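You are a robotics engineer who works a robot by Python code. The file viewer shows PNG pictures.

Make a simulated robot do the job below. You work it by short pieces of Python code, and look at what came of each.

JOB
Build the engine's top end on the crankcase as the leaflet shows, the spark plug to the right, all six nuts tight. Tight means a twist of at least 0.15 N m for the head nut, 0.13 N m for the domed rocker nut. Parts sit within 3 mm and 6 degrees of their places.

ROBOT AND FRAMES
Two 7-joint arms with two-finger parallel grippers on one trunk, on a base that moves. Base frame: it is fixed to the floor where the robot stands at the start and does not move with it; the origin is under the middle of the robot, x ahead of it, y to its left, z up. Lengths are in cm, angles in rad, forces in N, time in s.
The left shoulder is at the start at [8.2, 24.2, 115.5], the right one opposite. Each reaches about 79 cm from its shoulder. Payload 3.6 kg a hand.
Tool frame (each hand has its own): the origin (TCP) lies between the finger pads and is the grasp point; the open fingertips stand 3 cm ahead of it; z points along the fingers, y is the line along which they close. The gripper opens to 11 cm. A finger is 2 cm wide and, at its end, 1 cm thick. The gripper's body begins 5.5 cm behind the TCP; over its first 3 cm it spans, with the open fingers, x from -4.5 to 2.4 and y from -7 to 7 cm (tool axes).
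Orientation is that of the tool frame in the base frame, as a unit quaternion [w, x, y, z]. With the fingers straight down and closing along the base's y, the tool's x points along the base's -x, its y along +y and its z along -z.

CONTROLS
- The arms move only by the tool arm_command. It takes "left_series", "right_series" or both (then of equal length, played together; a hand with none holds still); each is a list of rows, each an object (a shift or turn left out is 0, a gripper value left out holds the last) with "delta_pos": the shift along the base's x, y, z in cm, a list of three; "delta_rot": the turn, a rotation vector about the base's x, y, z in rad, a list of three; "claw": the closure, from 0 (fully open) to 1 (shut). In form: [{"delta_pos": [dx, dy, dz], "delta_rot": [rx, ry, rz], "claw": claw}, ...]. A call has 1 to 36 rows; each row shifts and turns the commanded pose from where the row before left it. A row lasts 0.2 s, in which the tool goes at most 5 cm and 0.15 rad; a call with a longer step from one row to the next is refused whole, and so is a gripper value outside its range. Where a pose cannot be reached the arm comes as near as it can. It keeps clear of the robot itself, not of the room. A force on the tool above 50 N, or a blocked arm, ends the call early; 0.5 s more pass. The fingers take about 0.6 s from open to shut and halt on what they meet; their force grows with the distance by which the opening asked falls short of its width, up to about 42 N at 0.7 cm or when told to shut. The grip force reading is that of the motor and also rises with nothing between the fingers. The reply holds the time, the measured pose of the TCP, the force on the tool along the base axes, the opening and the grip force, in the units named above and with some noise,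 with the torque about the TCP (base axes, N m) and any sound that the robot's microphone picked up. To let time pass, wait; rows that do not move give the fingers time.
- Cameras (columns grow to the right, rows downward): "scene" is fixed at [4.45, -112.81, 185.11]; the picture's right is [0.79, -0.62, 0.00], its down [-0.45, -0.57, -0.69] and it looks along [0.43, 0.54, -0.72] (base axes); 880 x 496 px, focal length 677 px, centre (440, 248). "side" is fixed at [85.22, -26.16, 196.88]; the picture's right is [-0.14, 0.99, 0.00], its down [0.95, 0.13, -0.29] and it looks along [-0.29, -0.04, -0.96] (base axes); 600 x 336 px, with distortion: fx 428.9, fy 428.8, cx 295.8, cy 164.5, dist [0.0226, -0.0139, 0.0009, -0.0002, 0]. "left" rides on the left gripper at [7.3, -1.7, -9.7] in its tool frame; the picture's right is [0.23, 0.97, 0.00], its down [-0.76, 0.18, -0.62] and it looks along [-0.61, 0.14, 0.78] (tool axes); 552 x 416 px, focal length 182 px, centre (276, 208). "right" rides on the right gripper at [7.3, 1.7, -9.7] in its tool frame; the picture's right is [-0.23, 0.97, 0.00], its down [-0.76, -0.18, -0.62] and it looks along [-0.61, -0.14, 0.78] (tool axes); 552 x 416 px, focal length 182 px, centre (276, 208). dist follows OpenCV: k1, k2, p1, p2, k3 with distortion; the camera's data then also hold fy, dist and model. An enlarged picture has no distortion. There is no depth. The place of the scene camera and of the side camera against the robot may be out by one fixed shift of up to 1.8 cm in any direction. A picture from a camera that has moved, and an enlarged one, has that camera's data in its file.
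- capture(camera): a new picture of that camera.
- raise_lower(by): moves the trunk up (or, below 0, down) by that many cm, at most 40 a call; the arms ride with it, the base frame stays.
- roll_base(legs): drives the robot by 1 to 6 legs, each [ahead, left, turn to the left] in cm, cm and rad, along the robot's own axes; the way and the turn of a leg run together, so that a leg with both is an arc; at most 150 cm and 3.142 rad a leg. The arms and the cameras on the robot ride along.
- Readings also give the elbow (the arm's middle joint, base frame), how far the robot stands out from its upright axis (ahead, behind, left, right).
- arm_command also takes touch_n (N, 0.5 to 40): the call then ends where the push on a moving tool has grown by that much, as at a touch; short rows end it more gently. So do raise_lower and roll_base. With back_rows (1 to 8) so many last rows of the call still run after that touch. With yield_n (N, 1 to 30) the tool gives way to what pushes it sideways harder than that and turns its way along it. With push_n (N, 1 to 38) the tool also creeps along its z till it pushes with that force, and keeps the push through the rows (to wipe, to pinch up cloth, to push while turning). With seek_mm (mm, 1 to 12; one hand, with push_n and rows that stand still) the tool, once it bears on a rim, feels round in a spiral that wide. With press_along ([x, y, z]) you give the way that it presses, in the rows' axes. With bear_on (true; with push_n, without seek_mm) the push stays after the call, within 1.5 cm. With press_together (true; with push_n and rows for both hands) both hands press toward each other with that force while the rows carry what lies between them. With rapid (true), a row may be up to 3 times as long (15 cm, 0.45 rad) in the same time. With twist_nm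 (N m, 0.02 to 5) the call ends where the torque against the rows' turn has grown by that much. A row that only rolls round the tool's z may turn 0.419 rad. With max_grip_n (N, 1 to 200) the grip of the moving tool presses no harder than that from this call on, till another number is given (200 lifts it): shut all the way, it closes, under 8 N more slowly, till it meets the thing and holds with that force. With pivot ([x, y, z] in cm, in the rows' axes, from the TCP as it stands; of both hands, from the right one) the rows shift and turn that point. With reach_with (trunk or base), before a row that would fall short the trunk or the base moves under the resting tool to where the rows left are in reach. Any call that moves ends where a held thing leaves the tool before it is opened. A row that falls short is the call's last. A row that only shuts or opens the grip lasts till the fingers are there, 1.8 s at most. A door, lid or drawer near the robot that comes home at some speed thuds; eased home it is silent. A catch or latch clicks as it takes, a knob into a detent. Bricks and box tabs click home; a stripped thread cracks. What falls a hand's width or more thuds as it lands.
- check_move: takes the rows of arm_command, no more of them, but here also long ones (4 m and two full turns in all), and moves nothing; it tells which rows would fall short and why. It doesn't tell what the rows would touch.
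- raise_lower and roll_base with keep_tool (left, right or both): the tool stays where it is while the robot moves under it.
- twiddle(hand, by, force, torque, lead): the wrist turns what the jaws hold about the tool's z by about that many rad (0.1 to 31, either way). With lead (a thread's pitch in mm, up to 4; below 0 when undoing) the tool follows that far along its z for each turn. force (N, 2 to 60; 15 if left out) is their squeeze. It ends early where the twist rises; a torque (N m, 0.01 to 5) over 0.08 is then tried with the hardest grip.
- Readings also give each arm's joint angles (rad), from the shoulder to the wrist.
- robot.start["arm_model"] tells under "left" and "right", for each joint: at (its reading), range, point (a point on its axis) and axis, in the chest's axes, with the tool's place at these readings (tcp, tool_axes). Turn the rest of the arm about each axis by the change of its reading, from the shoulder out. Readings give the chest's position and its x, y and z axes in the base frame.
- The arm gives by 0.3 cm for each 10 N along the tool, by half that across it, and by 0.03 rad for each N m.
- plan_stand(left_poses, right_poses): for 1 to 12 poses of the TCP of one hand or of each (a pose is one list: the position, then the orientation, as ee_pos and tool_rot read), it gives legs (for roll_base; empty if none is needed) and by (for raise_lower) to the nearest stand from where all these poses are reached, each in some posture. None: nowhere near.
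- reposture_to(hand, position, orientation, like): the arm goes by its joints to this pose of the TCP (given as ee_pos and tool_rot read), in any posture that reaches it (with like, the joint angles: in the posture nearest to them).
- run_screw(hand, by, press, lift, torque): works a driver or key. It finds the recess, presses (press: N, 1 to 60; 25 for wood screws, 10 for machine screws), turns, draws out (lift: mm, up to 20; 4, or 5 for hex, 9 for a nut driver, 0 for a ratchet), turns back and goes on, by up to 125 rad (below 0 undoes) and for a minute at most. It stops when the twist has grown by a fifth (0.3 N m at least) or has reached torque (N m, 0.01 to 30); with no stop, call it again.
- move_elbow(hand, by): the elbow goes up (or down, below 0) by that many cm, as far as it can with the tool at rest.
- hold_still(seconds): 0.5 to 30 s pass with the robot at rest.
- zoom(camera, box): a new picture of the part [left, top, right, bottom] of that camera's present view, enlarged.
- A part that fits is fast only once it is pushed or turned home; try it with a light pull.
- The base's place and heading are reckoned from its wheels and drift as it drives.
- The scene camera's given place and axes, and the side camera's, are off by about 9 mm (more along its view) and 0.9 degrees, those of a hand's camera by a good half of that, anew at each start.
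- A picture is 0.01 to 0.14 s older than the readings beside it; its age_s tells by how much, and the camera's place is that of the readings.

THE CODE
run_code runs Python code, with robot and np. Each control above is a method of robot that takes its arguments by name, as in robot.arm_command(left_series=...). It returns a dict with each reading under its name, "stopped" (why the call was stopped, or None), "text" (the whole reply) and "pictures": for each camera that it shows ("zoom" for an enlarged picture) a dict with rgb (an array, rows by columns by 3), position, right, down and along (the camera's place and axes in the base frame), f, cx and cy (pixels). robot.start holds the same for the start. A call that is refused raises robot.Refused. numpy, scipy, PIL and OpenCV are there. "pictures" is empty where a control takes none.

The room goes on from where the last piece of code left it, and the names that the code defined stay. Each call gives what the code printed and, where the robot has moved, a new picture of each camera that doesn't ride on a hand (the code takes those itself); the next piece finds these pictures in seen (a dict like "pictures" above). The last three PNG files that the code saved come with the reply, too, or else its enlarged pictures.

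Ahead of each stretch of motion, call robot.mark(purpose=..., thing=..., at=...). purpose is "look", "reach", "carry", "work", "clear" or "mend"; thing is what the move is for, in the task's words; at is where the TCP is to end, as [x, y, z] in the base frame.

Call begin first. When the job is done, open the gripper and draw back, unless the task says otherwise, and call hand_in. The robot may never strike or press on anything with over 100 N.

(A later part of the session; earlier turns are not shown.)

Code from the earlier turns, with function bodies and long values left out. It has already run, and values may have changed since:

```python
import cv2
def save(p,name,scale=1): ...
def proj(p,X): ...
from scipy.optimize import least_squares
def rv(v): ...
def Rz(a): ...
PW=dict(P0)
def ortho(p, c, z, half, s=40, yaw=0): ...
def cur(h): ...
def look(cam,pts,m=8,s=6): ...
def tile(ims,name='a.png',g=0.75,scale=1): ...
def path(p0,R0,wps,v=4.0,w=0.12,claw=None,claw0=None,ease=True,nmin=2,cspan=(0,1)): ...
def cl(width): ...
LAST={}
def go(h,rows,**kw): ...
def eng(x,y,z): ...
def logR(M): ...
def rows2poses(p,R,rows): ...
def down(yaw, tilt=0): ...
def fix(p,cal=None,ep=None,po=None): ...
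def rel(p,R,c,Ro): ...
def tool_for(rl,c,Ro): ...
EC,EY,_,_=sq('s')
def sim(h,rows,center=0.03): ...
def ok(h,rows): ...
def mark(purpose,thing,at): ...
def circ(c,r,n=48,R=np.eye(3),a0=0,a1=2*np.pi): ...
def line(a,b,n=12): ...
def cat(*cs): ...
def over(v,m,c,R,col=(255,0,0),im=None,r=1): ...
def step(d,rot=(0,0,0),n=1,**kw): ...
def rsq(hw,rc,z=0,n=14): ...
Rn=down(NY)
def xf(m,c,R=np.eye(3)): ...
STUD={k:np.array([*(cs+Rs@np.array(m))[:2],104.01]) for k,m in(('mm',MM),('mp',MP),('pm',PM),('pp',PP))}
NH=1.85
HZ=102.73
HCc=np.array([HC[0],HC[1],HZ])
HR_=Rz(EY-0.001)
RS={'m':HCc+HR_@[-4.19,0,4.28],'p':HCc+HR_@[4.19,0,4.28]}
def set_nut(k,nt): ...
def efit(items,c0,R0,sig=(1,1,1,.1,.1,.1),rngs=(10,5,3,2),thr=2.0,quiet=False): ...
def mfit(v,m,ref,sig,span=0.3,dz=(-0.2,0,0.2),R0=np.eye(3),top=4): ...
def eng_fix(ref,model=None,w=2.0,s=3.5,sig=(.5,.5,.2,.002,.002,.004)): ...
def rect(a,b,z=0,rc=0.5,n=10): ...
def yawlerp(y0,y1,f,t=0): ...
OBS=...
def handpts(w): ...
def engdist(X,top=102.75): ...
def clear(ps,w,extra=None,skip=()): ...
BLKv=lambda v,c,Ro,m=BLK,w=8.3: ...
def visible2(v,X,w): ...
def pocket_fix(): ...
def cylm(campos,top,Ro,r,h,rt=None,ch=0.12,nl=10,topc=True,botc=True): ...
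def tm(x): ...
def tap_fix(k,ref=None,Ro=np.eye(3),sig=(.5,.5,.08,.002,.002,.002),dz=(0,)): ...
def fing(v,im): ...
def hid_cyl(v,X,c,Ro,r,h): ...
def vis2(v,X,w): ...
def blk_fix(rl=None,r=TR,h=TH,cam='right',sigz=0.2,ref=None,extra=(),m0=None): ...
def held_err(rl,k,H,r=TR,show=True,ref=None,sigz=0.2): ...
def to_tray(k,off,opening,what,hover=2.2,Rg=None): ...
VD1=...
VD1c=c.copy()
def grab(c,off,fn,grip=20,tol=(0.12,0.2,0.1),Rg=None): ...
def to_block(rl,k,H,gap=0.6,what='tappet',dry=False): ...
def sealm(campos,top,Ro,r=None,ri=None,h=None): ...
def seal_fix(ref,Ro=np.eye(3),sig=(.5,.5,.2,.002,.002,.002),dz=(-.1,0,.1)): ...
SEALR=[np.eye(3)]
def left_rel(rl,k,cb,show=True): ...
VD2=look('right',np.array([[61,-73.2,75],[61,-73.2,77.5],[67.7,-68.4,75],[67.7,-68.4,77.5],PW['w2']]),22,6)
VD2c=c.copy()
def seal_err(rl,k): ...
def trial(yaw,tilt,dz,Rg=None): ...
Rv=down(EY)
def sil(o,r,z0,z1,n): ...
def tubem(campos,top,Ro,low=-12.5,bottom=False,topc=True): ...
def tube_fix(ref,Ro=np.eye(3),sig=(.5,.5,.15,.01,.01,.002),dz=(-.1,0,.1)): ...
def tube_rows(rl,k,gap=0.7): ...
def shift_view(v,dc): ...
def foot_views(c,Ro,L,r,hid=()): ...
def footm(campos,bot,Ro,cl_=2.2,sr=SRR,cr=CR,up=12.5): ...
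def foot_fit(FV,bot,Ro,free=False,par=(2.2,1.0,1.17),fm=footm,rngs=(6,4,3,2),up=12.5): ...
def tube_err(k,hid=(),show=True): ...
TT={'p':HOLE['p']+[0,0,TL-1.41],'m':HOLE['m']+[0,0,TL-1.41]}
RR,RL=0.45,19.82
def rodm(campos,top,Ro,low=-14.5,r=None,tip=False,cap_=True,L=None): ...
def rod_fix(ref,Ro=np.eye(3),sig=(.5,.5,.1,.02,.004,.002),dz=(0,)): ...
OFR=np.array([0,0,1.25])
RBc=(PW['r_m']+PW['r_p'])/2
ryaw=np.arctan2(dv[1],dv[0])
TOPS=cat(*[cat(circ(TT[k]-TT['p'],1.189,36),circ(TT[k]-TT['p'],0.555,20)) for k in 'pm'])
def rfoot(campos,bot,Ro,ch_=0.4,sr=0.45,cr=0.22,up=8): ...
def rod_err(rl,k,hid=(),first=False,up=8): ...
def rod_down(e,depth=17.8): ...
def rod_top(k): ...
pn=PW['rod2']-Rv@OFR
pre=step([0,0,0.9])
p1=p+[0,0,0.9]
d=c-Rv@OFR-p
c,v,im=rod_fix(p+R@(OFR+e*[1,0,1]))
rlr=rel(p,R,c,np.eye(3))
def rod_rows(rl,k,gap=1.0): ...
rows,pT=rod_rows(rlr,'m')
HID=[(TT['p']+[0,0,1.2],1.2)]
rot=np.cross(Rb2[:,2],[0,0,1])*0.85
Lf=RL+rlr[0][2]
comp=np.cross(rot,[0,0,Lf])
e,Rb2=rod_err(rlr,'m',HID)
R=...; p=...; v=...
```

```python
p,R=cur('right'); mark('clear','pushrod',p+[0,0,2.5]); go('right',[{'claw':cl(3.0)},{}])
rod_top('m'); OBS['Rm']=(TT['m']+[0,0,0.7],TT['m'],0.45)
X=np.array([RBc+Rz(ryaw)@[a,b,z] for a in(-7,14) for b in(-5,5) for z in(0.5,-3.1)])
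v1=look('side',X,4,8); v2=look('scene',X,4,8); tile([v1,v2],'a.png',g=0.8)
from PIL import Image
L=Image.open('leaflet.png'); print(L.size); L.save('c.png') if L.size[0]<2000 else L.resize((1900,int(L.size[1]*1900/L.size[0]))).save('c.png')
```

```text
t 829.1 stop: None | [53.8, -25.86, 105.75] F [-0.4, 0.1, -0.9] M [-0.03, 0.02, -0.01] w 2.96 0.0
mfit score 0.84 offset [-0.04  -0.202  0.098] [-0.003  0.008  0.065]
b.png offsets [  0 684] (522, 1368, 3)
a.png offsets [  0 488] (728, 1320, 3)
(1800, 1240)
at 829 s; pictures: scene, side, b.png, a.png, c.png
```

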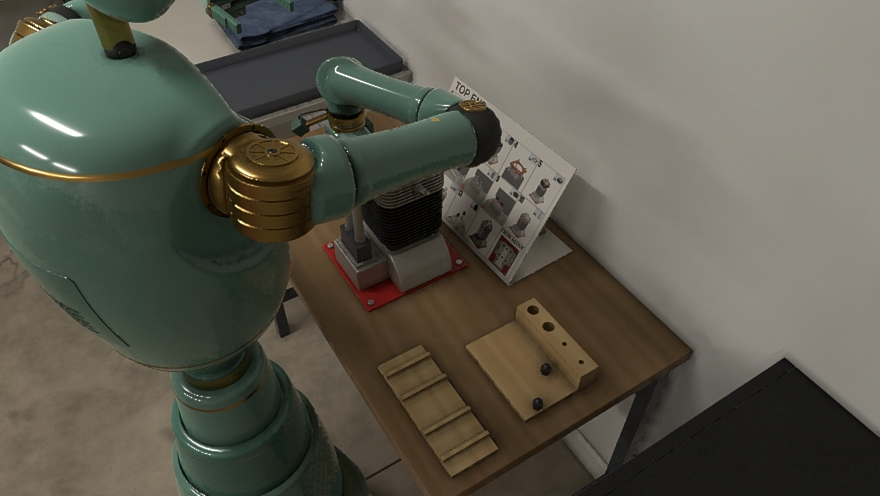

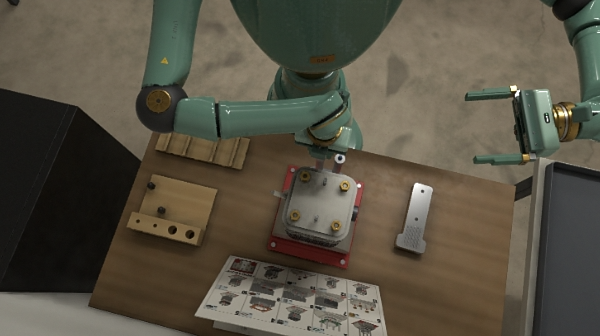

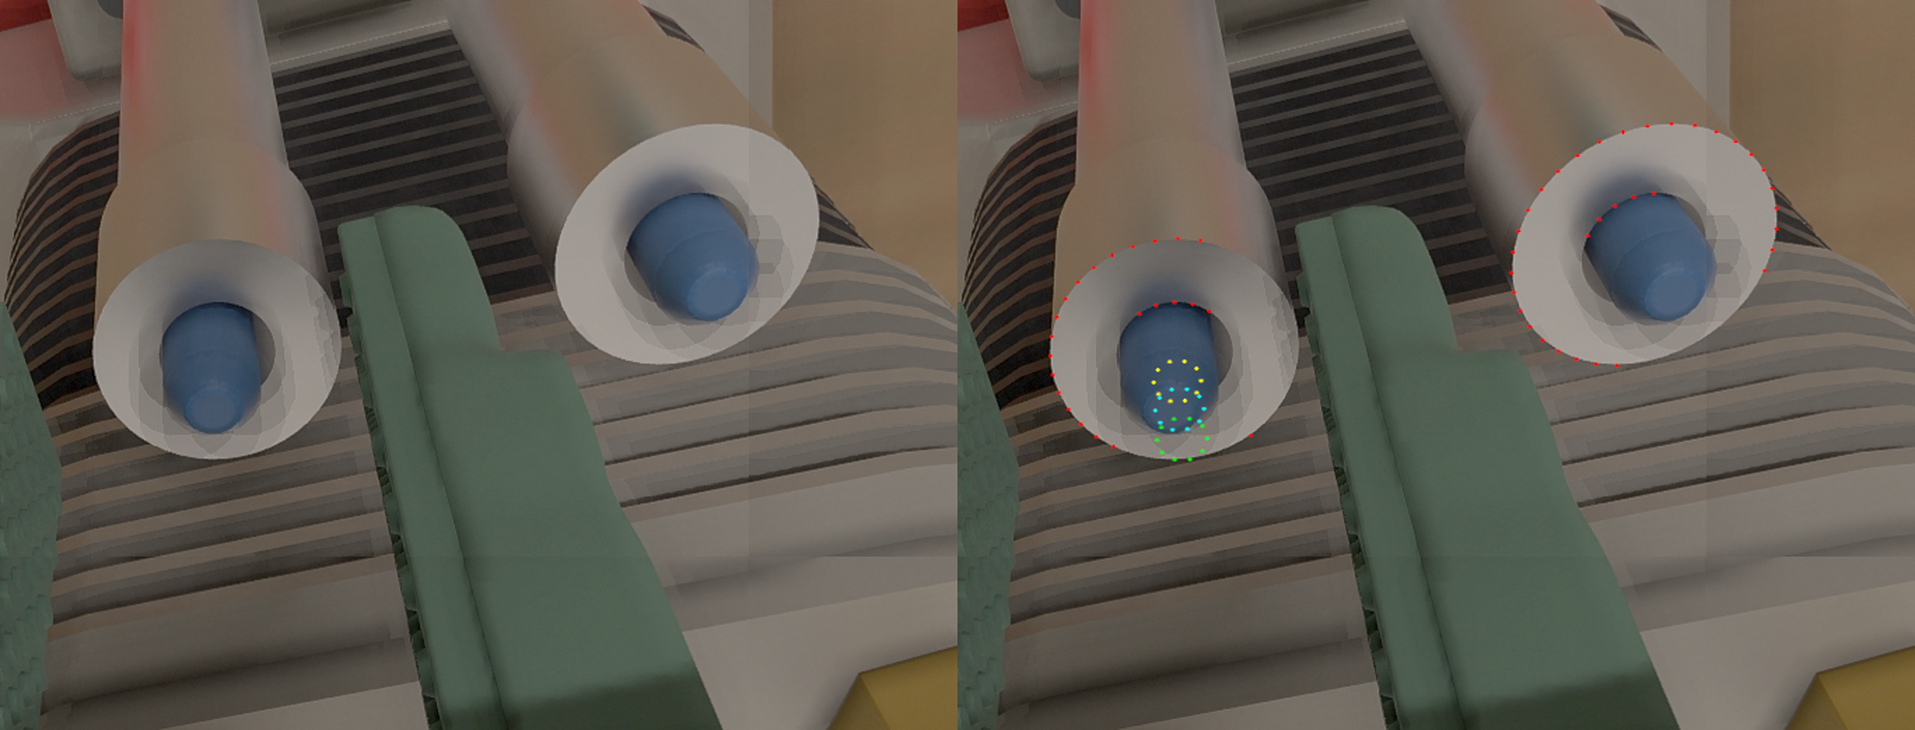

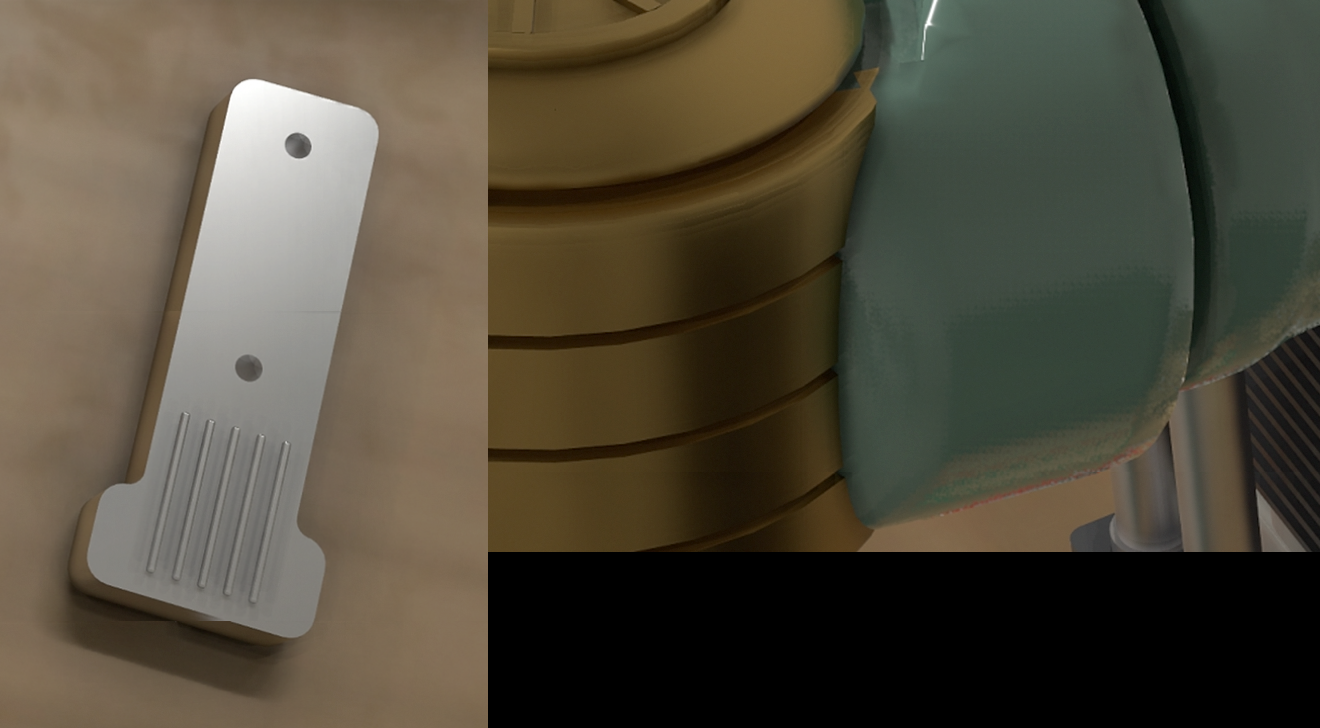

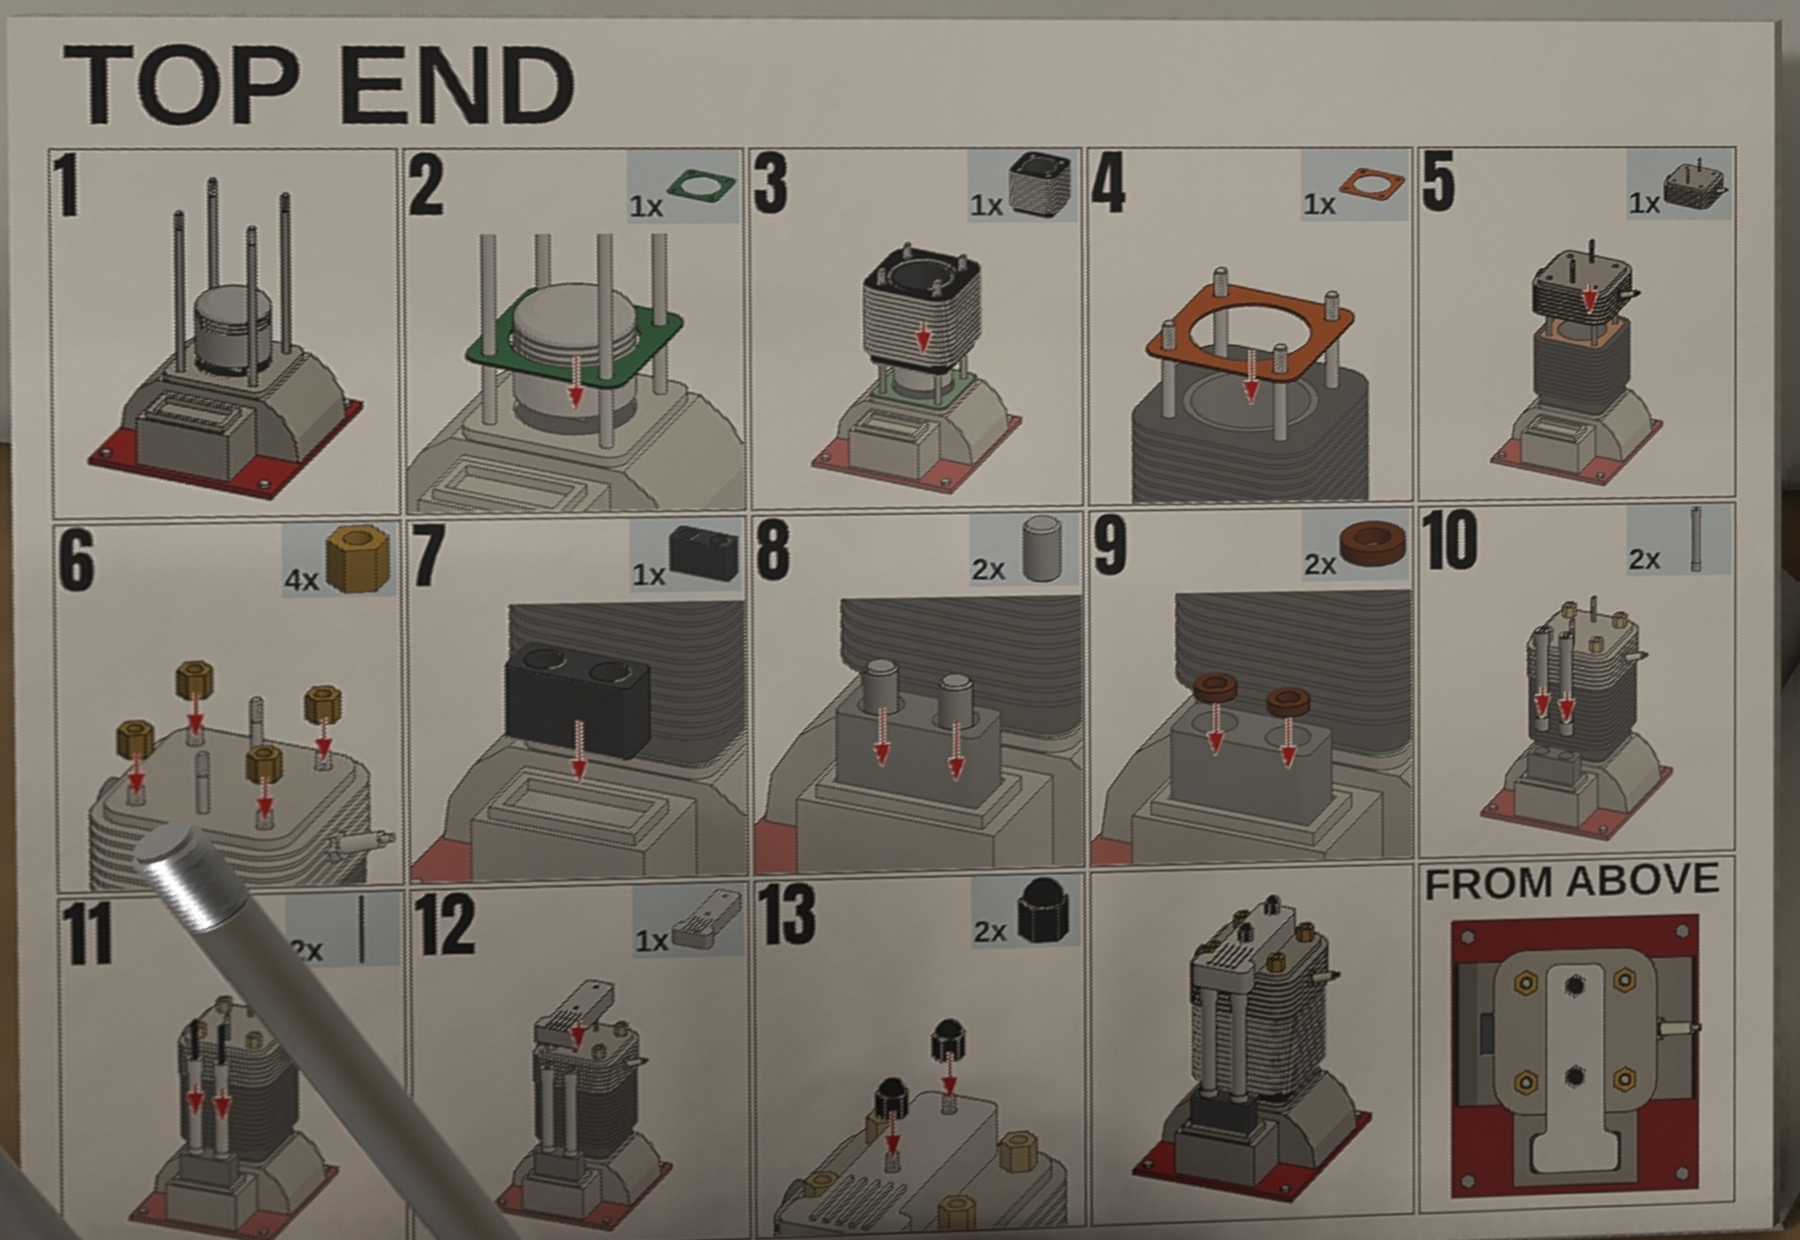

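```python
tile([VD1,VD2],'a.png',g=0.55)
print(VD1c-PW['t2'],VD2c-PW['w2'])
vs=look('side',np.array([RBc+Rz(ryaw)@[a,b,z] for a in(-8,15) for b in(-6,6) for z in(0.5,-3.1)]),4,8)
o=ortho(vs,RBc+Rz(ryaw)@[3.5,0,0],77.21,11,s=50,yaw=ryaw)
for a in range(-7,15):
    y=int(550-(a-3.5)*50); cv2.line(o,(0,y),(20,y),(255,0,0),1); cv2.putText(o,str(a),(24,y+5),0,0.5,(255,0,0),1); cv2.line(o,(300,y),(800,y),(0,255,255),1) if a%2==0 and False else None
save(o,'b.png')
```

```text
a.png offsets [   0 1164] (798, 2046, 3)
[ 0.1   -0.062  0.061] [ 0.08  -0.027  0.004]
at 829 s; pictures: b.png
```

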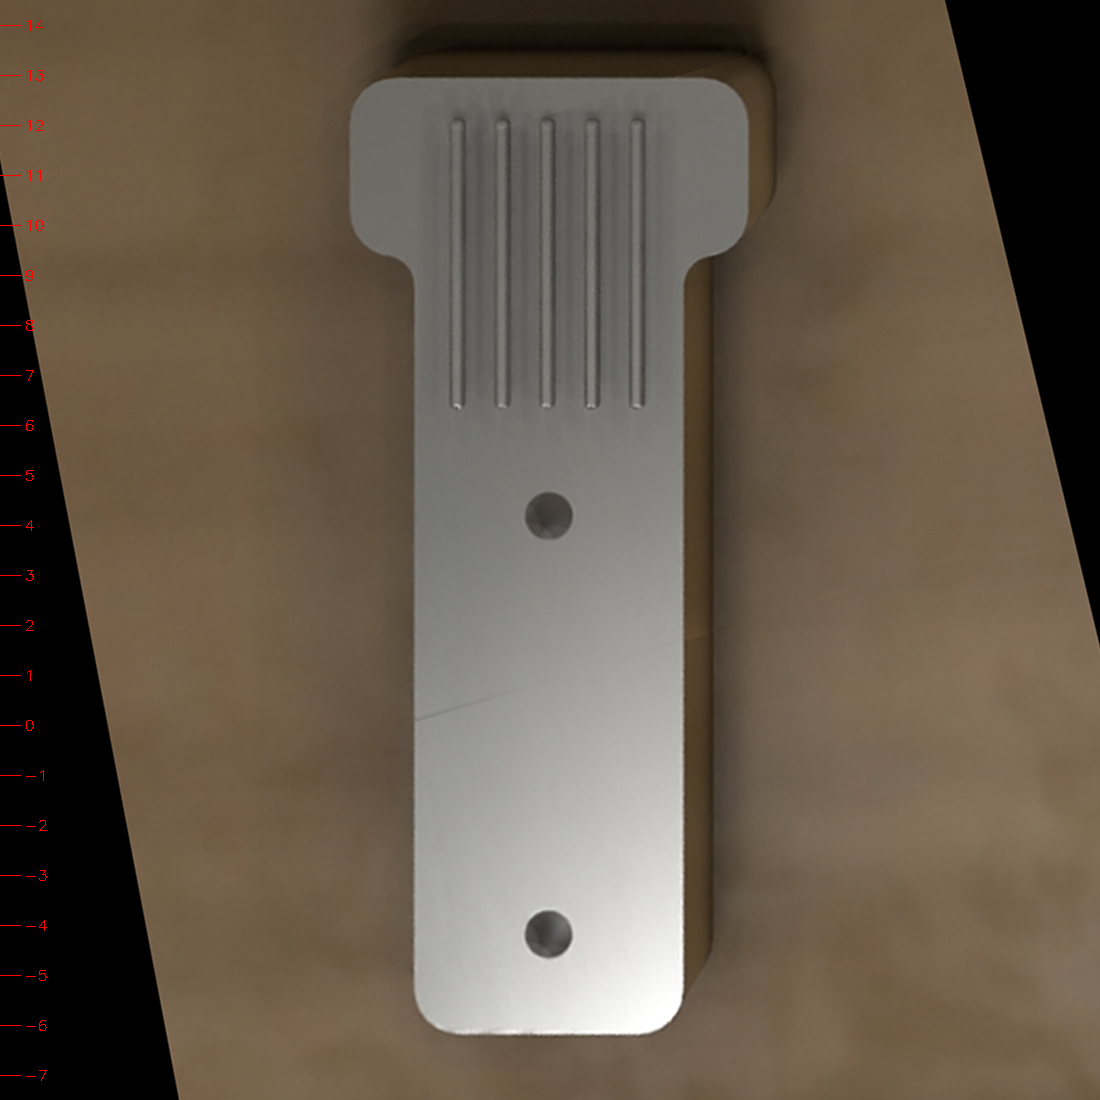

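```python
tile([VD1],'a.png',g=0.5); tile([VD2],'b.png',g=0.5)
```

```text
a.png offsets [0] (606, 1164, 3)
b.png offsets [0] (798, 882, 3)
at 829 s; pictures: a.png, b.png
```

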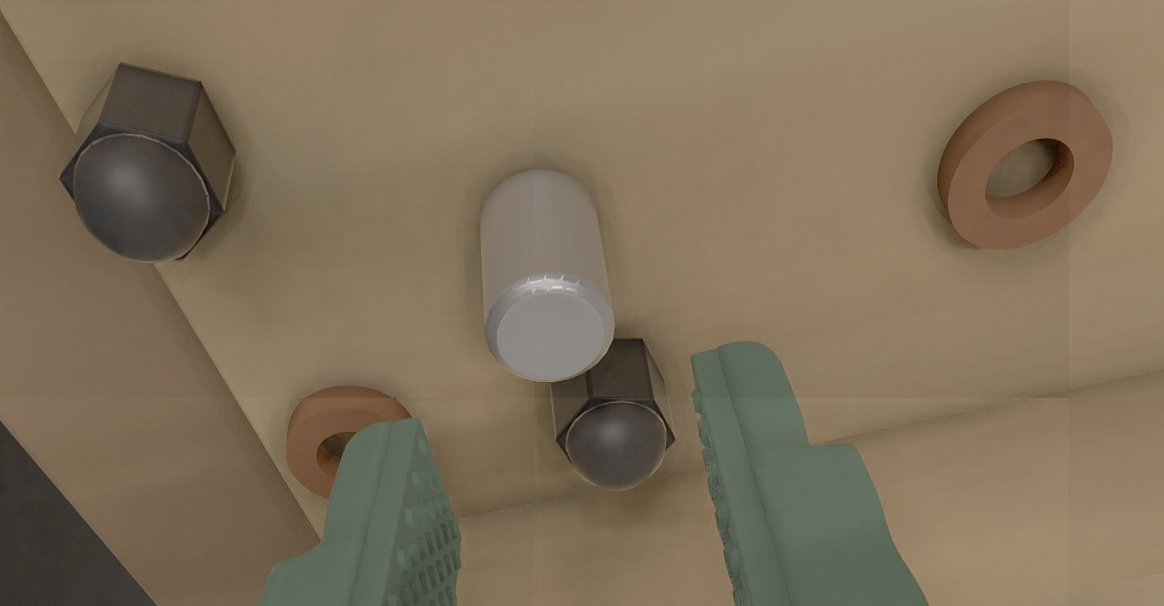

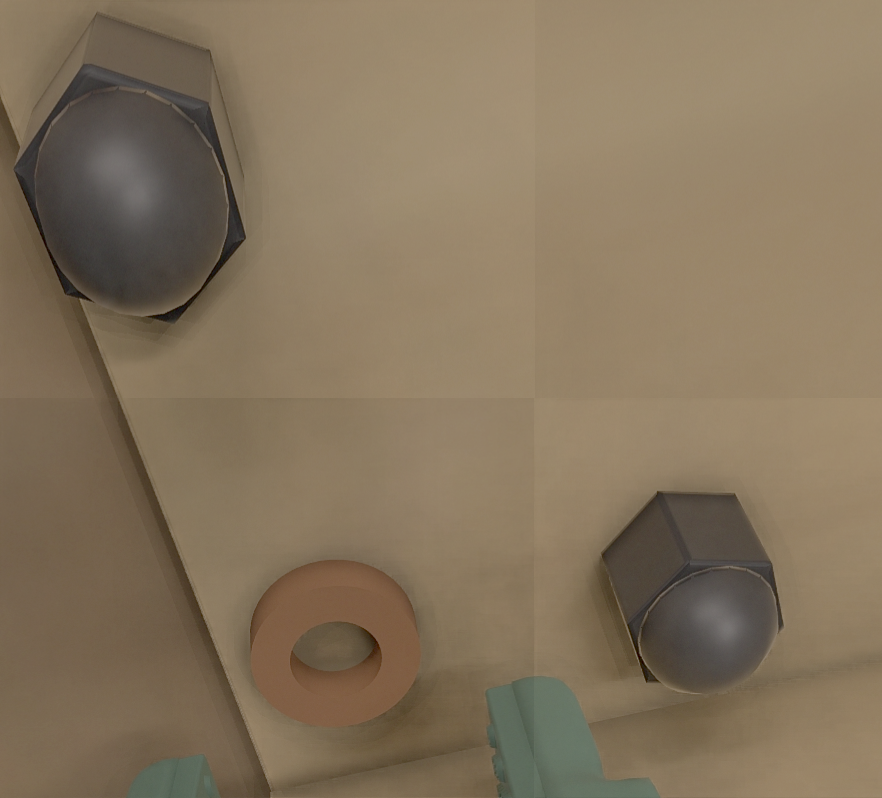

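```python
obs={'d1':[(VD1,0,(121,63),0),(VD1,-1,(202,82),0),(VD1,-2,(236,151),0),(VD1,0,(100,124),1),(VD1,-1,(188,144),1),(VD1,-2,(223,211),1),(VD1,-3,(181,260),1),(VD1,1,(60,179),1),
 (VD2,0,(98,13),0),(VD2,-1,(210,49),0),(VD2,0,(84,65),1),(VD2,-1,(208,102),1),(VD2,-2,(245,238),1),(VD2,-3,(175,322),1),(VD2,2,(66,292),1),(VD2,1,(16,167),1)],
 'd2':[(VD1,-1,(643,338),0),(VD1,0,(588,400),1),(VD1,-1,(654,399),1),(VD1,-2,(676,438),1),(VD1,1,(557,438),1),(VD2,1,(603,554),0),(VD2,0,(659,492),0),(VD2,-1,(735,494),0),(VD2,0,(690,562),1),(VD2,-1,(771,563),1),(VD2,-2,(783,629),1),(VD2,2,(648,681),1),(VD2,1,(630,627),1)]}
off={id(VD1):VD1c-PW['t2']-[0,0,0.06],id(VD2):VD2c-PW['w2']}
def res(x):
    r=[]
    for i,k in enumerate(obs):
        for v,j,uv,t in obs[k]:
            a=x[3*i+2]+j*np.pi/3; X=np.array([x[3*i]+x[6]*np.cos(a),x[3*i+1]+x[6]*np.sin(a),75.0+t*x[7]])+off[id(v)]+(np.array([x[8],x[9],0]) if v is VD2 else 0)
            r+=list(proj(fix(v),[X])[0]-uv)
    return np.array(r+[x[8]*10,x[9]*10])
s=least_squares(res,[61,-73.2,3.6,67.7,-68.4,3.6,1.05,1.6,0,0]); x=s.x; print(x,np.abs(s.fun).max(),'AF',x[6]*np.sqrt(3))
DH=x[7]; DAF=x[6]*np.sqrt(3); DY={}
for i,k in enumerate(obs):
    PW[k]=np.array([x[3*i],x[3*i+1],74.97+DH]); DY[k]=x[3*i+2]%(np.pi/3); print(k,PW[k],'corner at deg',np.degrees(DY[k]),'rel EY',np.degrees((DY[k]-EY)%(np.pi/3)))
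print(NH,RS,np.degrees(logR(Rn@Rv.T)))
```

```text
[ 60.925 -73.198   3.048  67.542 -68.618   3.271   1.019   1.565   0.071  -0.022] 4.103066630825765 AF 1.7658183786725217
d1 [ 60.925 -73.198  76.535] corner at deg 54.63176567205687 rel EY 0.7452039002493291
d2 [ 67.542 -68.618  76.535] corner at deg 7.435315838267864 rel EY 13.548754066460317
1.85 {'m': array([ 60.826, -24.248, 107.01 ]), 'p': array([ 69.157, -25.149, 107.01 ])} [ 0.  0. 60.]
at 829 s; pictures: none, as the robot has not moved
```

```python
def arc(cx,cy,r,a0,a1,n=5,z=0): return circ([cx,cy,z],r,n,a0=a0,a1=a1)
def boxm(z=0,w=2.69,xe=6.18,xw=-12.96,ww=3.98,hr=0.485,hx=4.185,hole=True):
    ms=[line([xe-1,s*w,z],[-8.6,s*w,z],26) for s in(1,-1)]+[line([xe,-w+1,z],[xe,w-1,z],8),line([xw,-ww+1,z],[xw,ww-1,z],14)]+[line([xw+1,s*ww,z],[-10.4,s*ww,z],5) for s in(1,-1)]
    if hole: ms+=[circ([s*hx,0,z],hr,20) for s in(1,-1)]
    return cat(*ms)
BOX=boxm(); RB0=Rz(ryaw+np.pi); BXH=3.08
cB,RB=mfit(vs,BOX,RBc,(.3,.3,.02,.002,.002,.01),R0=RB0,dz=(0,))
# right hand first
p,R=cur('right'); Rd2=down(DY['d2']); ZD=1.9; pn=PW['d2']-Rd2[:,2]*ZD
rows=step([0,0,0.9])+path(p+[0,0,0.9],Rv,[(p+[-0.1,-1.5,2.1],Rv),([55.8,-39,106],Rv),([62,-58,94],Rd2),(pn+[-0.8,1,6.5],Rd2),(pn+[0,0,3.6],Rd2)],v=4.2)
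assert ok('right',rows); assert clear(rows2poses(p,R,rows)[1:],3.0,skip=('d2',))>0.4; sim('right',rows)
pl,Rl=cur('left'); GX=-1.9; Rg=down(np.arctan2(RB[1,0],RB[0,0])); pg=cB+RB@[GX,0,0.5]
rowsL=path(pl,Rl,[(pg+[-1.5,1,22],rv(logR(Rg@Rl.T)*0.8)@Rl),(pg+[0,0,10],Rg),(pg+[0,0,4.2],Rg)],v=4.2,claw=cl(7.0),claw0=0.0,cspan=(0.2,0.8))
print(len(rowsL),ok('left',rowsL)); sim('left',rowsL); print(np.degrees(logR(Rg@Rl.T)))
```

```text
mfit score 0.91 offset [-0.005  0.023  0.   ] [ 0.01  -0.016 -0.028]
clearances {'engine': (2.4, 2), 'rsm': (5.4, 0), 'd1': (5.6, 15), 'Tp': (3.5, 0), 'Tm': (2.0, 0), 'Rp': (3.3, 0), 'Rm': (1.1, 0)}
model: err 0.00 margin 0.36 [ 0.85  0.98 -1.53  1.1   1.71 -0.98  0.54]
19 True
model: err 0.00 margin 0.51 [ 0.95  0.46 -1.49  0.96 -2.31  1.24 -0.17]
[61.814 60.974 59.167]
at 829 s; pictures: scene, side
```

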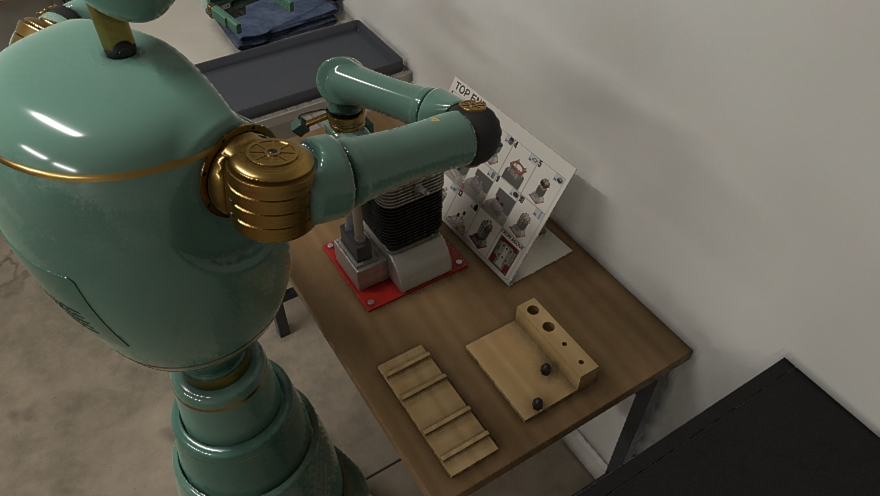

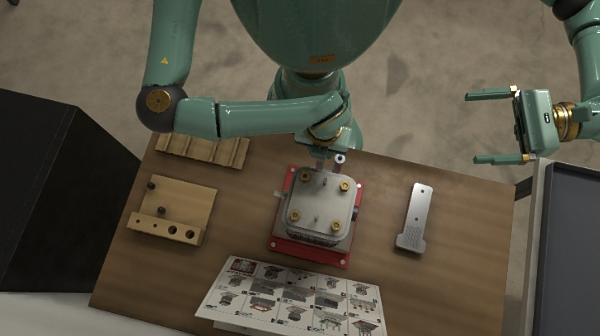

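```python
mark('reach','domed rocker nut',pn); go('right',rows,max_grip_n=200)
# tubes against the head, from above
ref=eng(0,0,HZ); HM=cat(xf(rsq(6.6,1.9,n=22),HCc-ref,HR_),*[circ(np.array([*STUD[k][:2],HZ+NH])-ref,0.53,24) for k in STUD],*[circ(RS[k]-ref,0.29,20) for k in RS])
ims=[]
for cam in('side','scene','left'):
    v=look(cam,np.vstack([ref+HM[0],TT['p']+TOPS[0]]),5,6); ch,Rh=mfit(v,HM,ref,(.4,.4,.02,.002,.002,.005),dz=(0,)); im=over(v,HM,ch,Rh)
    for k in'pm':
        m=circ([0,0,0],1.189,40); ct,_=efit([(v,m)],TT[k]+ch-ref,np.eye(3),sig=(.3,.3,.001,.001,.001,.001),rngs=(7,5,3,2),quiet=True); im=over(v,m,ct,np.eye(3),(0,255,255),im)
        print(cam,k,'tube top in engine axes',Rz(-EY)@(ct-ch))
    ims.append(im)
tile(ims,'a.png',g=0.7); print({k:Rz(-EY)@(RS[k]-ref) for k in RS})
mark('reach','rocker box',pg); go('left',rowsL,max_grip_n=200)
v=look('left',np.vstack([cB+BOX[0]@RB.T,cB+boxm(-BXH)[0]@RB.T])[:,:],12,3); tile([v,over(v,BOX,cB,RB)],'b.png',g=0.8)
```

```text
t 833.0 stop: None | [67.59, -68.55, 81.92] F [0.4, 0.3, 0.8] M [0.0, 0.0, 0.0] w 2.96 0.1
mfit score 0.65 offset [-0.01  -0.007 -0.003] [-0.068 -0.03  -0.118]
side p tube top in engine axes [-11.139   2.189  -0.14 ]
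side m tube top in engine axes [-11.148  -2.209  -0.142]
mfit score 0.41 offset [-0.062 -0.068  0.   ] [ 0.052 -0.043 -0.071]
scene p tube top in engine axes [-11.073   2.265  -0.14 ]
scene m tube top in engine axes [-11.076  -2.133  -0.142]
mfit score 0.41 offset [ 0.311  0.082 -0.001] [ 0.016 -0.024 -0.074]
left p tube top in engine axes [-11.167   2.135  -0.14 ]
left m tube top in engine axes [-11.166  -2.289  -0.142]
a.png offsets [   0  462 1128] (582, 1662, 3)
{'m': array([-4.249,  0.036,  4.28 ]), 'p': array([4.131, 0.028, 4.28 ])}
t 837.3 stop: None | [58.55, 3.49, 81.93] F [0.6, -0.1, -0.7] M [0.03, 0.02, 0.03] w 6.98 0.1
b.png offsets [  0 498] (726, 996, 3)
at 837 s; pictures: scene, side, a.png, b.png
```

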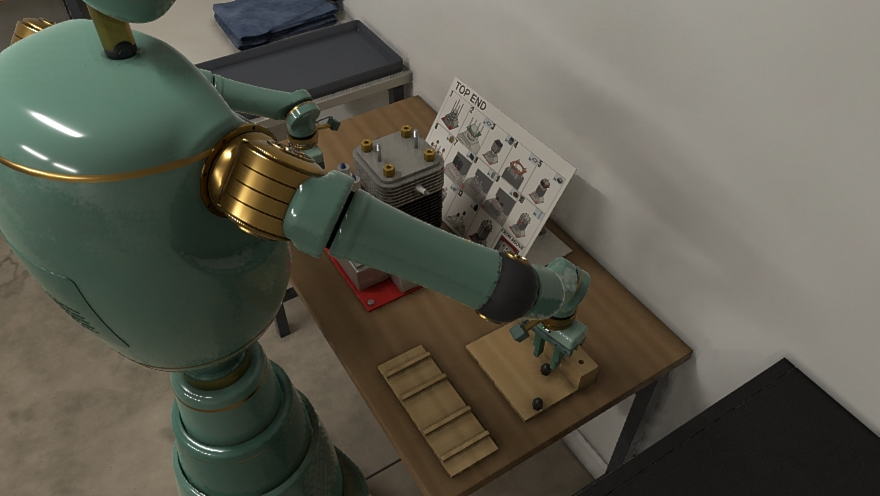

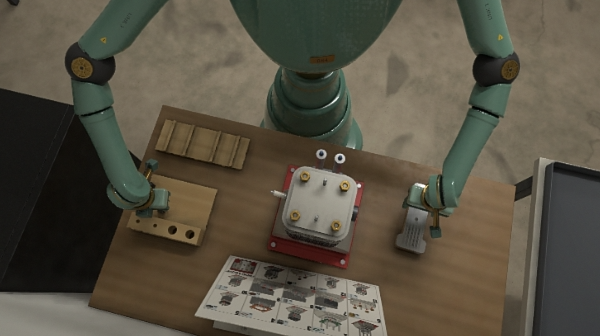

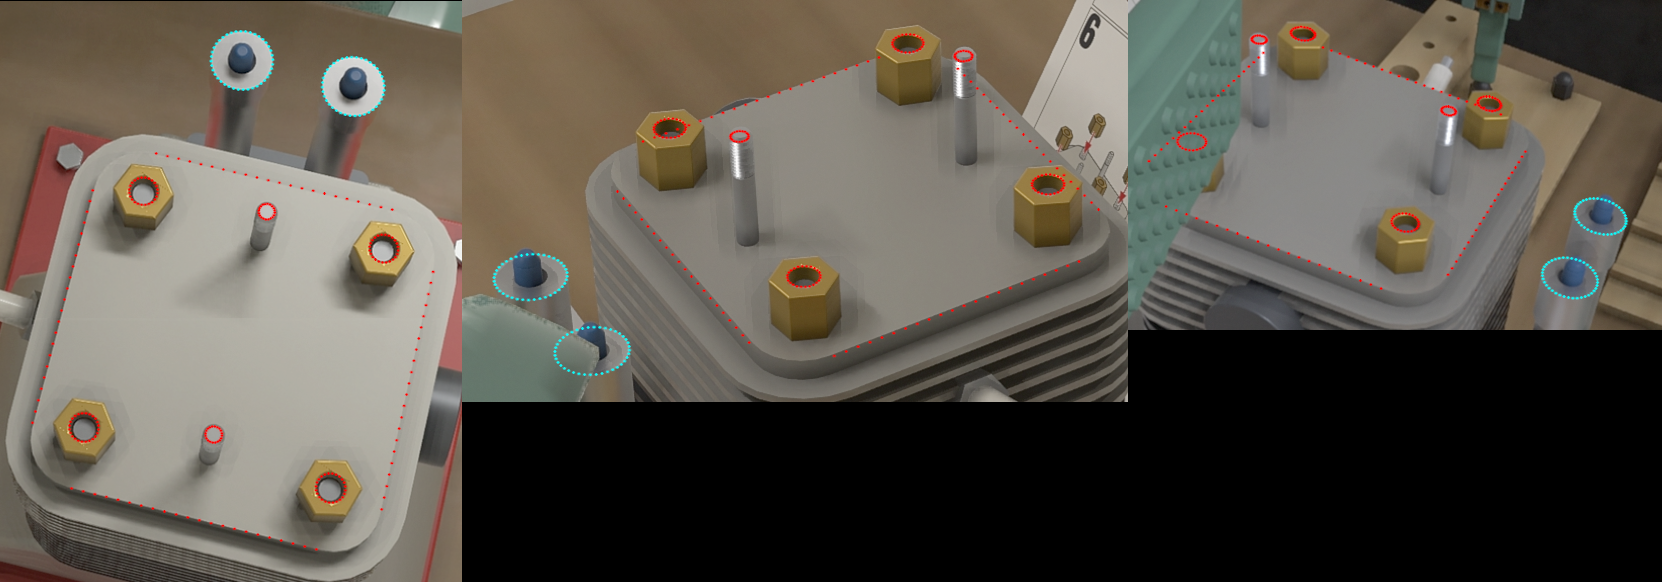

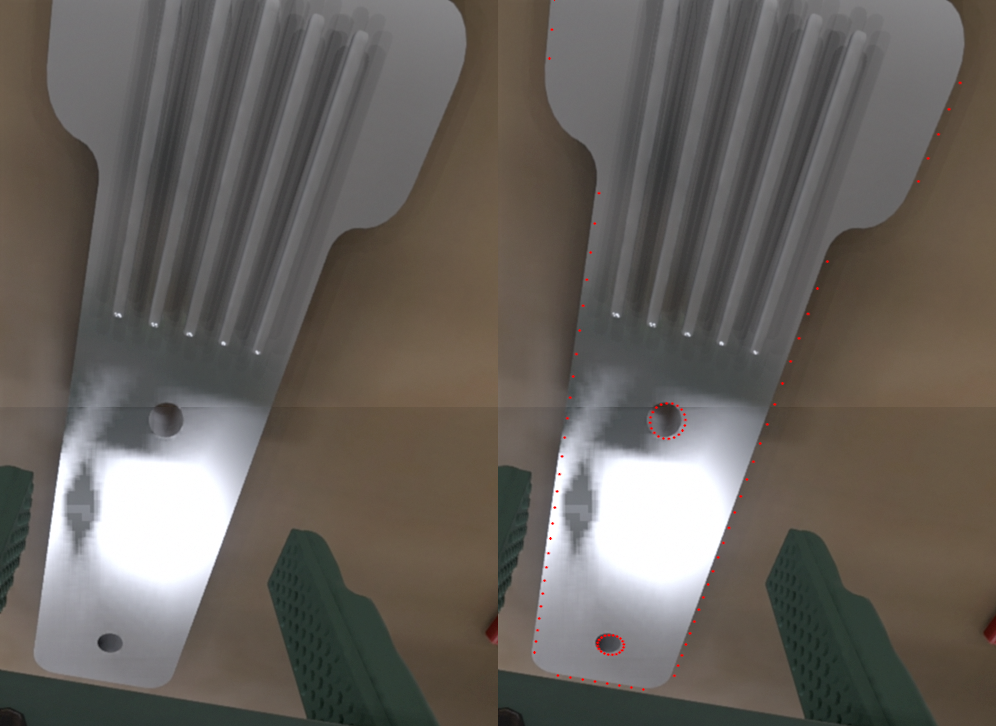

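```python
def vis3(v,X,h):
    p,R=cur(h); w=LAST[h+'_gripper_width']; o=R.T@(fix(v)['position']-p); Q=(X-p)@R; keep=np.ones(len(X),bool)
    bx=[([-2.45,-5.8,-11],[2.45,5.8,-5.4]),([-4.5,-1.9,-11],[0,1.9,-5.4]),([-4.4,-4.4,-28],[4.4,4.4,-11]),([-1.15,-w/2-1.6,-5.5],[1.15,-w/2,3.1]),([-1.15,w/2,-5.5],[1.15,w/2+1.6,3.1])]
    if v['cam']!=h: bx.append(([3,-4,-14],[9.8,4,-8.4]))
    for lo,hi in bx:
        d=Q-o; t1=(np.array(lo)-o)/d; t2=(np.array(hi)-o)/d; a=np.minimum(t1,t2).max(1); b=np.maximum(t1,t2).min(1); keep&=~((a<b)&(a<1)&(b>0))
    H,W=v['rgb'].shape[:2]; uv=proj(fix(v),X); keep&=(uv[:,0]>8)&(uv[:,0]<W-8)&(uv[:,1]>8)&(uv[:,1]<H-8)
    return keep
def box_fix(c,Ro,sig=(.5,.5,.2,.01,.01,.02),cam='left',s=3):
    X=c+BOX[0]@Ro.T; v=look(cam,X,12 if cam=='left' else 5,s); k=vis3(v,X,'left'); m=(BOX[0][k],BOX[1][k])
    c,Ro=mfit(v,m,c,sig,R0=Ro,dz=(-.1,0,.1)); return c,Ro,v,over(v,m,c,Ro)
c,Ro,v,im=box_fix(cB,RB,sig=(.5,.5,.2,.002,.002,.02)); p,R=cur('left')
Rg=down(np.arctan2(Ro[1,0],Ro[0,0])); d=c+Ro@[GX,0,0.45]-p; print(d,np.degrees(logR(Rg@R.T)))
go('left',step([d[0]*.6,d[1]*.6,d[2]*.25],logR(Rg@R.T))+step([d[0]*.2,d[1]*.2,d[2]*.35])+step([0,0,d[2]*.28])+step([0,0,d[2]*.12])+[{}])
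c,Ro,v,im=box_fix(c,Ro,sig=(.5,.5,.2,.002,.002,.02)); p,R=cur('left'); print('tcp in box',Ro.T@(p-c),np.degrees(logR(Rg@R.T)))
if np.abs(Ro.T@(p-c)-[GX,0,0.45]).max()<0.22:
    go('left',[{'claw':1.0}],max_grip_n=200)
    c,Ro,v,im=box_fix(c,Ro,sig=(.5,.5,.2,.002,.002,.02)); p,R=cur('left'); print('gripped: tcp in box',Ro.T@(p-c)); rlb=rel(p,R,c,Ro)
tile([im],g=0.8)
```

```text
mfit score 0.79 offset [ 0.019  0.101 -0.055] [ 0.001  0.015 -0.111]
[ 0.249  0.366 -4.361] [ 0.043 -0.107 -0.106]
t 838.7 stop: None | [58.63, 3.67, 77.55] F [0.3, 0.0, 0.4] M [0.01, -0.01, 0.01] w 6.98 0.1
mfit score 0.82 offset [-0.036  0.112 -0.077] [ 0.001  0.003 -0.017]
tcp in box [-1.775  0.083  0.46 ] [ 0.037 -0.12  -0.078]
t 839.7 stop: None | [58.74, 3.67, 77.52] F [-1.7, 0.1, 2.4] M [-0.18, 0.41, -0.14] w 5.4 41.7
mfit score 0.80 offset [-0.06  -0.015 -0.071] [-0.001 -0.012 -0.   ]
gripped: tcp in box [-1.826  0.028  0.514]
a.png offsets [0] (819, 666, 3)
at 840 s; pictures: scene, side, a.png
```

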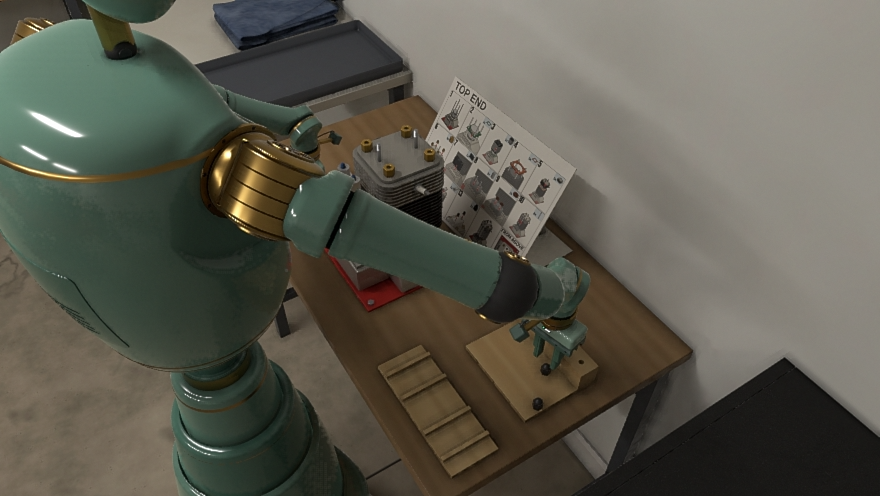

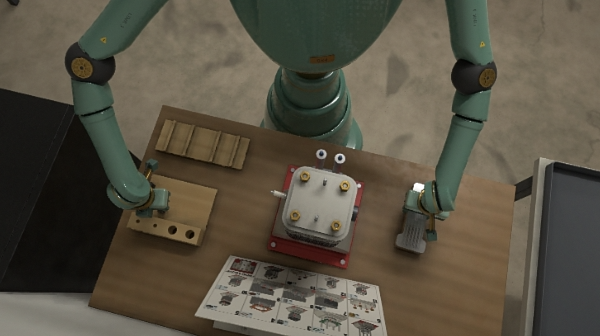

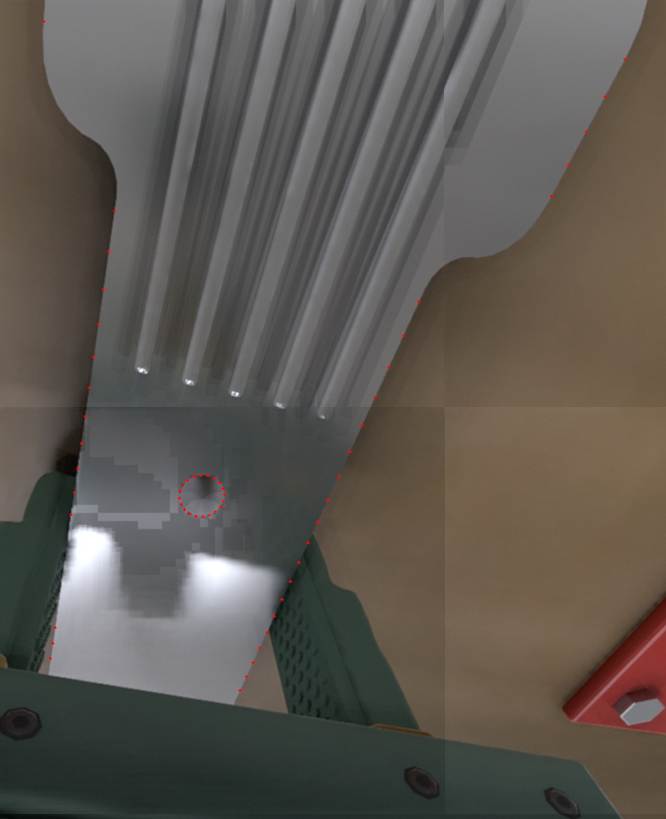

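```python
cS=(RS['m']+RS['p'])/2; dS=RS['p']-RS['m']; RE=Rz(np.arctan2(dS[1],dS[0])); cHome=np.array([cS[0],cS[1],HZ+BXH])
pT,RT=tool_for(rlb,cS+[0,0,BXH+1.0],RE); mark('carry','rocker box',pT-[0,0,5.3])
go('left',step([0,0,0.5])+step([0,0,0.9])+step([0,0,0.9])+[{},{}]); print(LAST['left_mean force'])
p,R=cur('left'); c,Ro,v,im=box_fix(p+R@rlb[0],R@rlb[1],sig=(.3,.3,.1,.01,.05,.01)); p,R=cur('left'); print('tcp in box',Ro.T@(p-c),'tilt in grip',np.degrees(logR((R@rlb[1]).T@Ro)))
def box_rows():
    p,R=cur('left'); y0=np.arctan2(-R[1,0],-R[0,0]); dy=((np.arctan2(-RT[1,0],-RT[0,0])-y0)%(2*np.pi))-2*np.pi; print('turn',np.degrees(dy))
    wps=[([58.7,3.6,90],Rz(dy*.22)@R),([59,2.5,102],Rz(dy*.58)@R),([60,-3,111.5],Rz(dy*.9)@R),([62,-14,113.3],RT),(pT+[-0.2,2.5,0.9],RT),(pT,RT)]
    rows=path(p,R,wps,v=3.4,w=0.11); ps=rows2poses(p,R,rows)
    ex=rlb[0]+np.vstack([boxm(z,hole=False)[0] for z in(0,-BXH)]+[line([6,0,-BXH],[-13,0,-BXH],30)[0]])@rlb[1].T
    print(len(rows),clear(ps,5.4,extra=ex)); sim('left',rows); print(ok('left',rows)); return rows
rows=box_rows(); tile([im],g=0.8)
```

```text
t 840.8 stop: None | [58.72, 3.77, 79.82] F [0.3, -0.3, -7.3] M [0.0, 0.15, 0.01] w 5.4 41.8
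[-0.34, -0.05, -5.3]
mfit score 0.82 offset [0.007 0.    0.01 ] [ 0.068  0.062 -0.012]
tcp in box [-1.818  0.028  0.506] tilt in grip [-0.058 -0.072 -0.011]
turn -176.87163376899443
clearances {'engine': (5.3, 33), 'rsm': (0.6, 33), 'rsp': (0.6, 33), 'Tp': (5.4, 33), 'Tm': (5.5, 33), 'Rp': (4.6, 33), 'Rm': (4.6, 33)}
34 0.6
model: err 0.00 margin 0.19 [ 1.74  0.01 -1.86  1.3  -1.84  1.59 -2.72]
True
a.png offsets [0] (819, 660, 3)
at 841 s; pictures: scene, side, a.png
```

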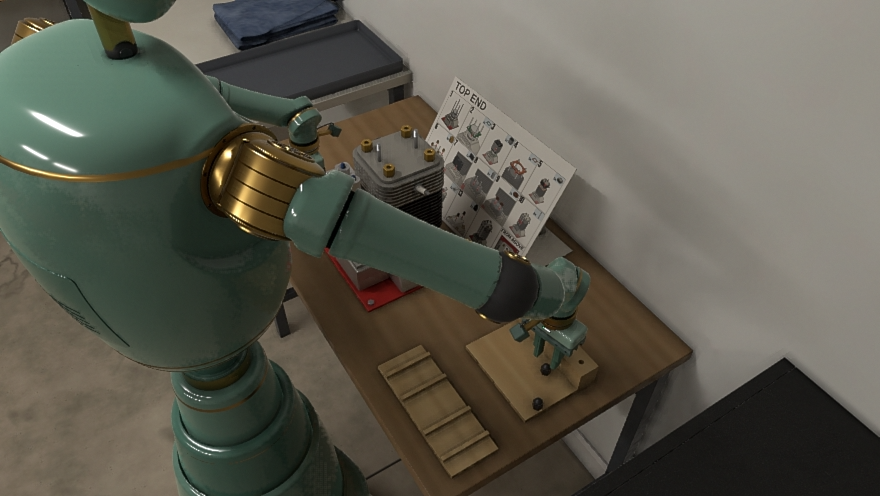

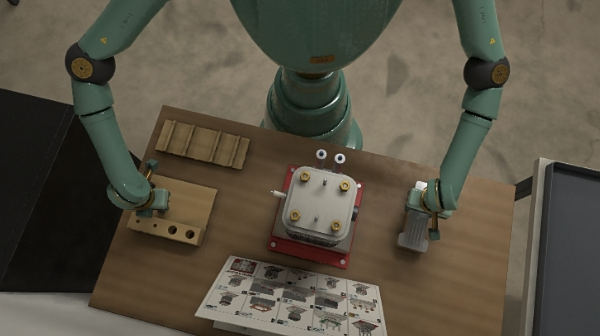

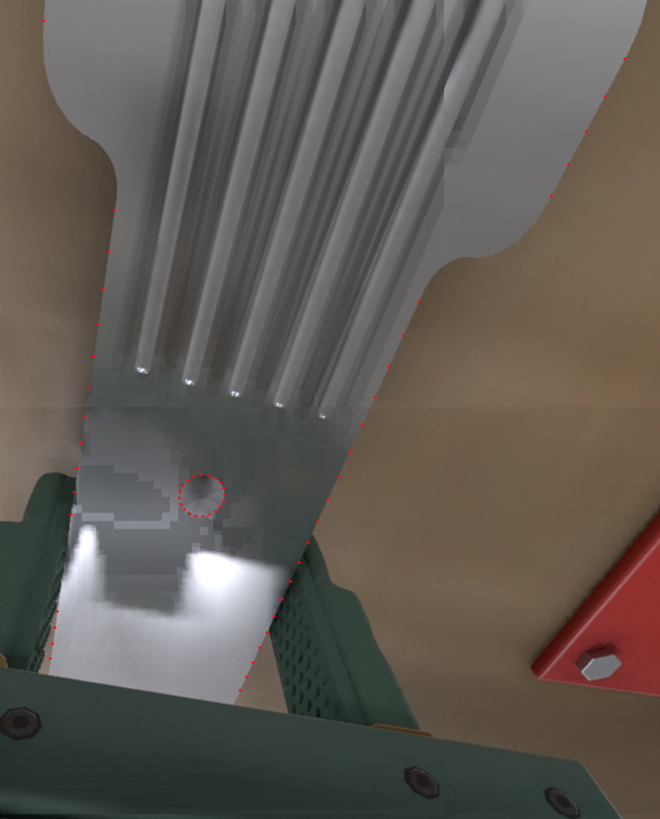

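```python
go('left',rows)
p,R=cur('left'); c,Ro=p+R@rlb[0],R@rlb[1]; ref=eng(0,0,HZ); ims=[]
BOX2=cat(BOX,boxm(-BXH,hole=False))
for cam,s in(('side',6),('scene',5),('left',2)):
    v=look(cam,np.vstack([ref+HM[0],TT['p']+TOPS[0],c+BOX2[0]@Ro.T]),5,s); ims.append(over(v,BOX2,c,Ro,(0,255,255),over(v,HM,ref,np.eye(3))))
tile(ims,g=0.7)
```

```text
t 848.8 stop: None | [63.52, -24.28, 111.63] F [-0.4, -0.3, -5.8] M [0.03, -0.13, -0.03] w 5.4 41.7
a.png offsets [   0  468 1068] (678, 1522, 3)
at 849 s; pictures: scene, side, a.png
```

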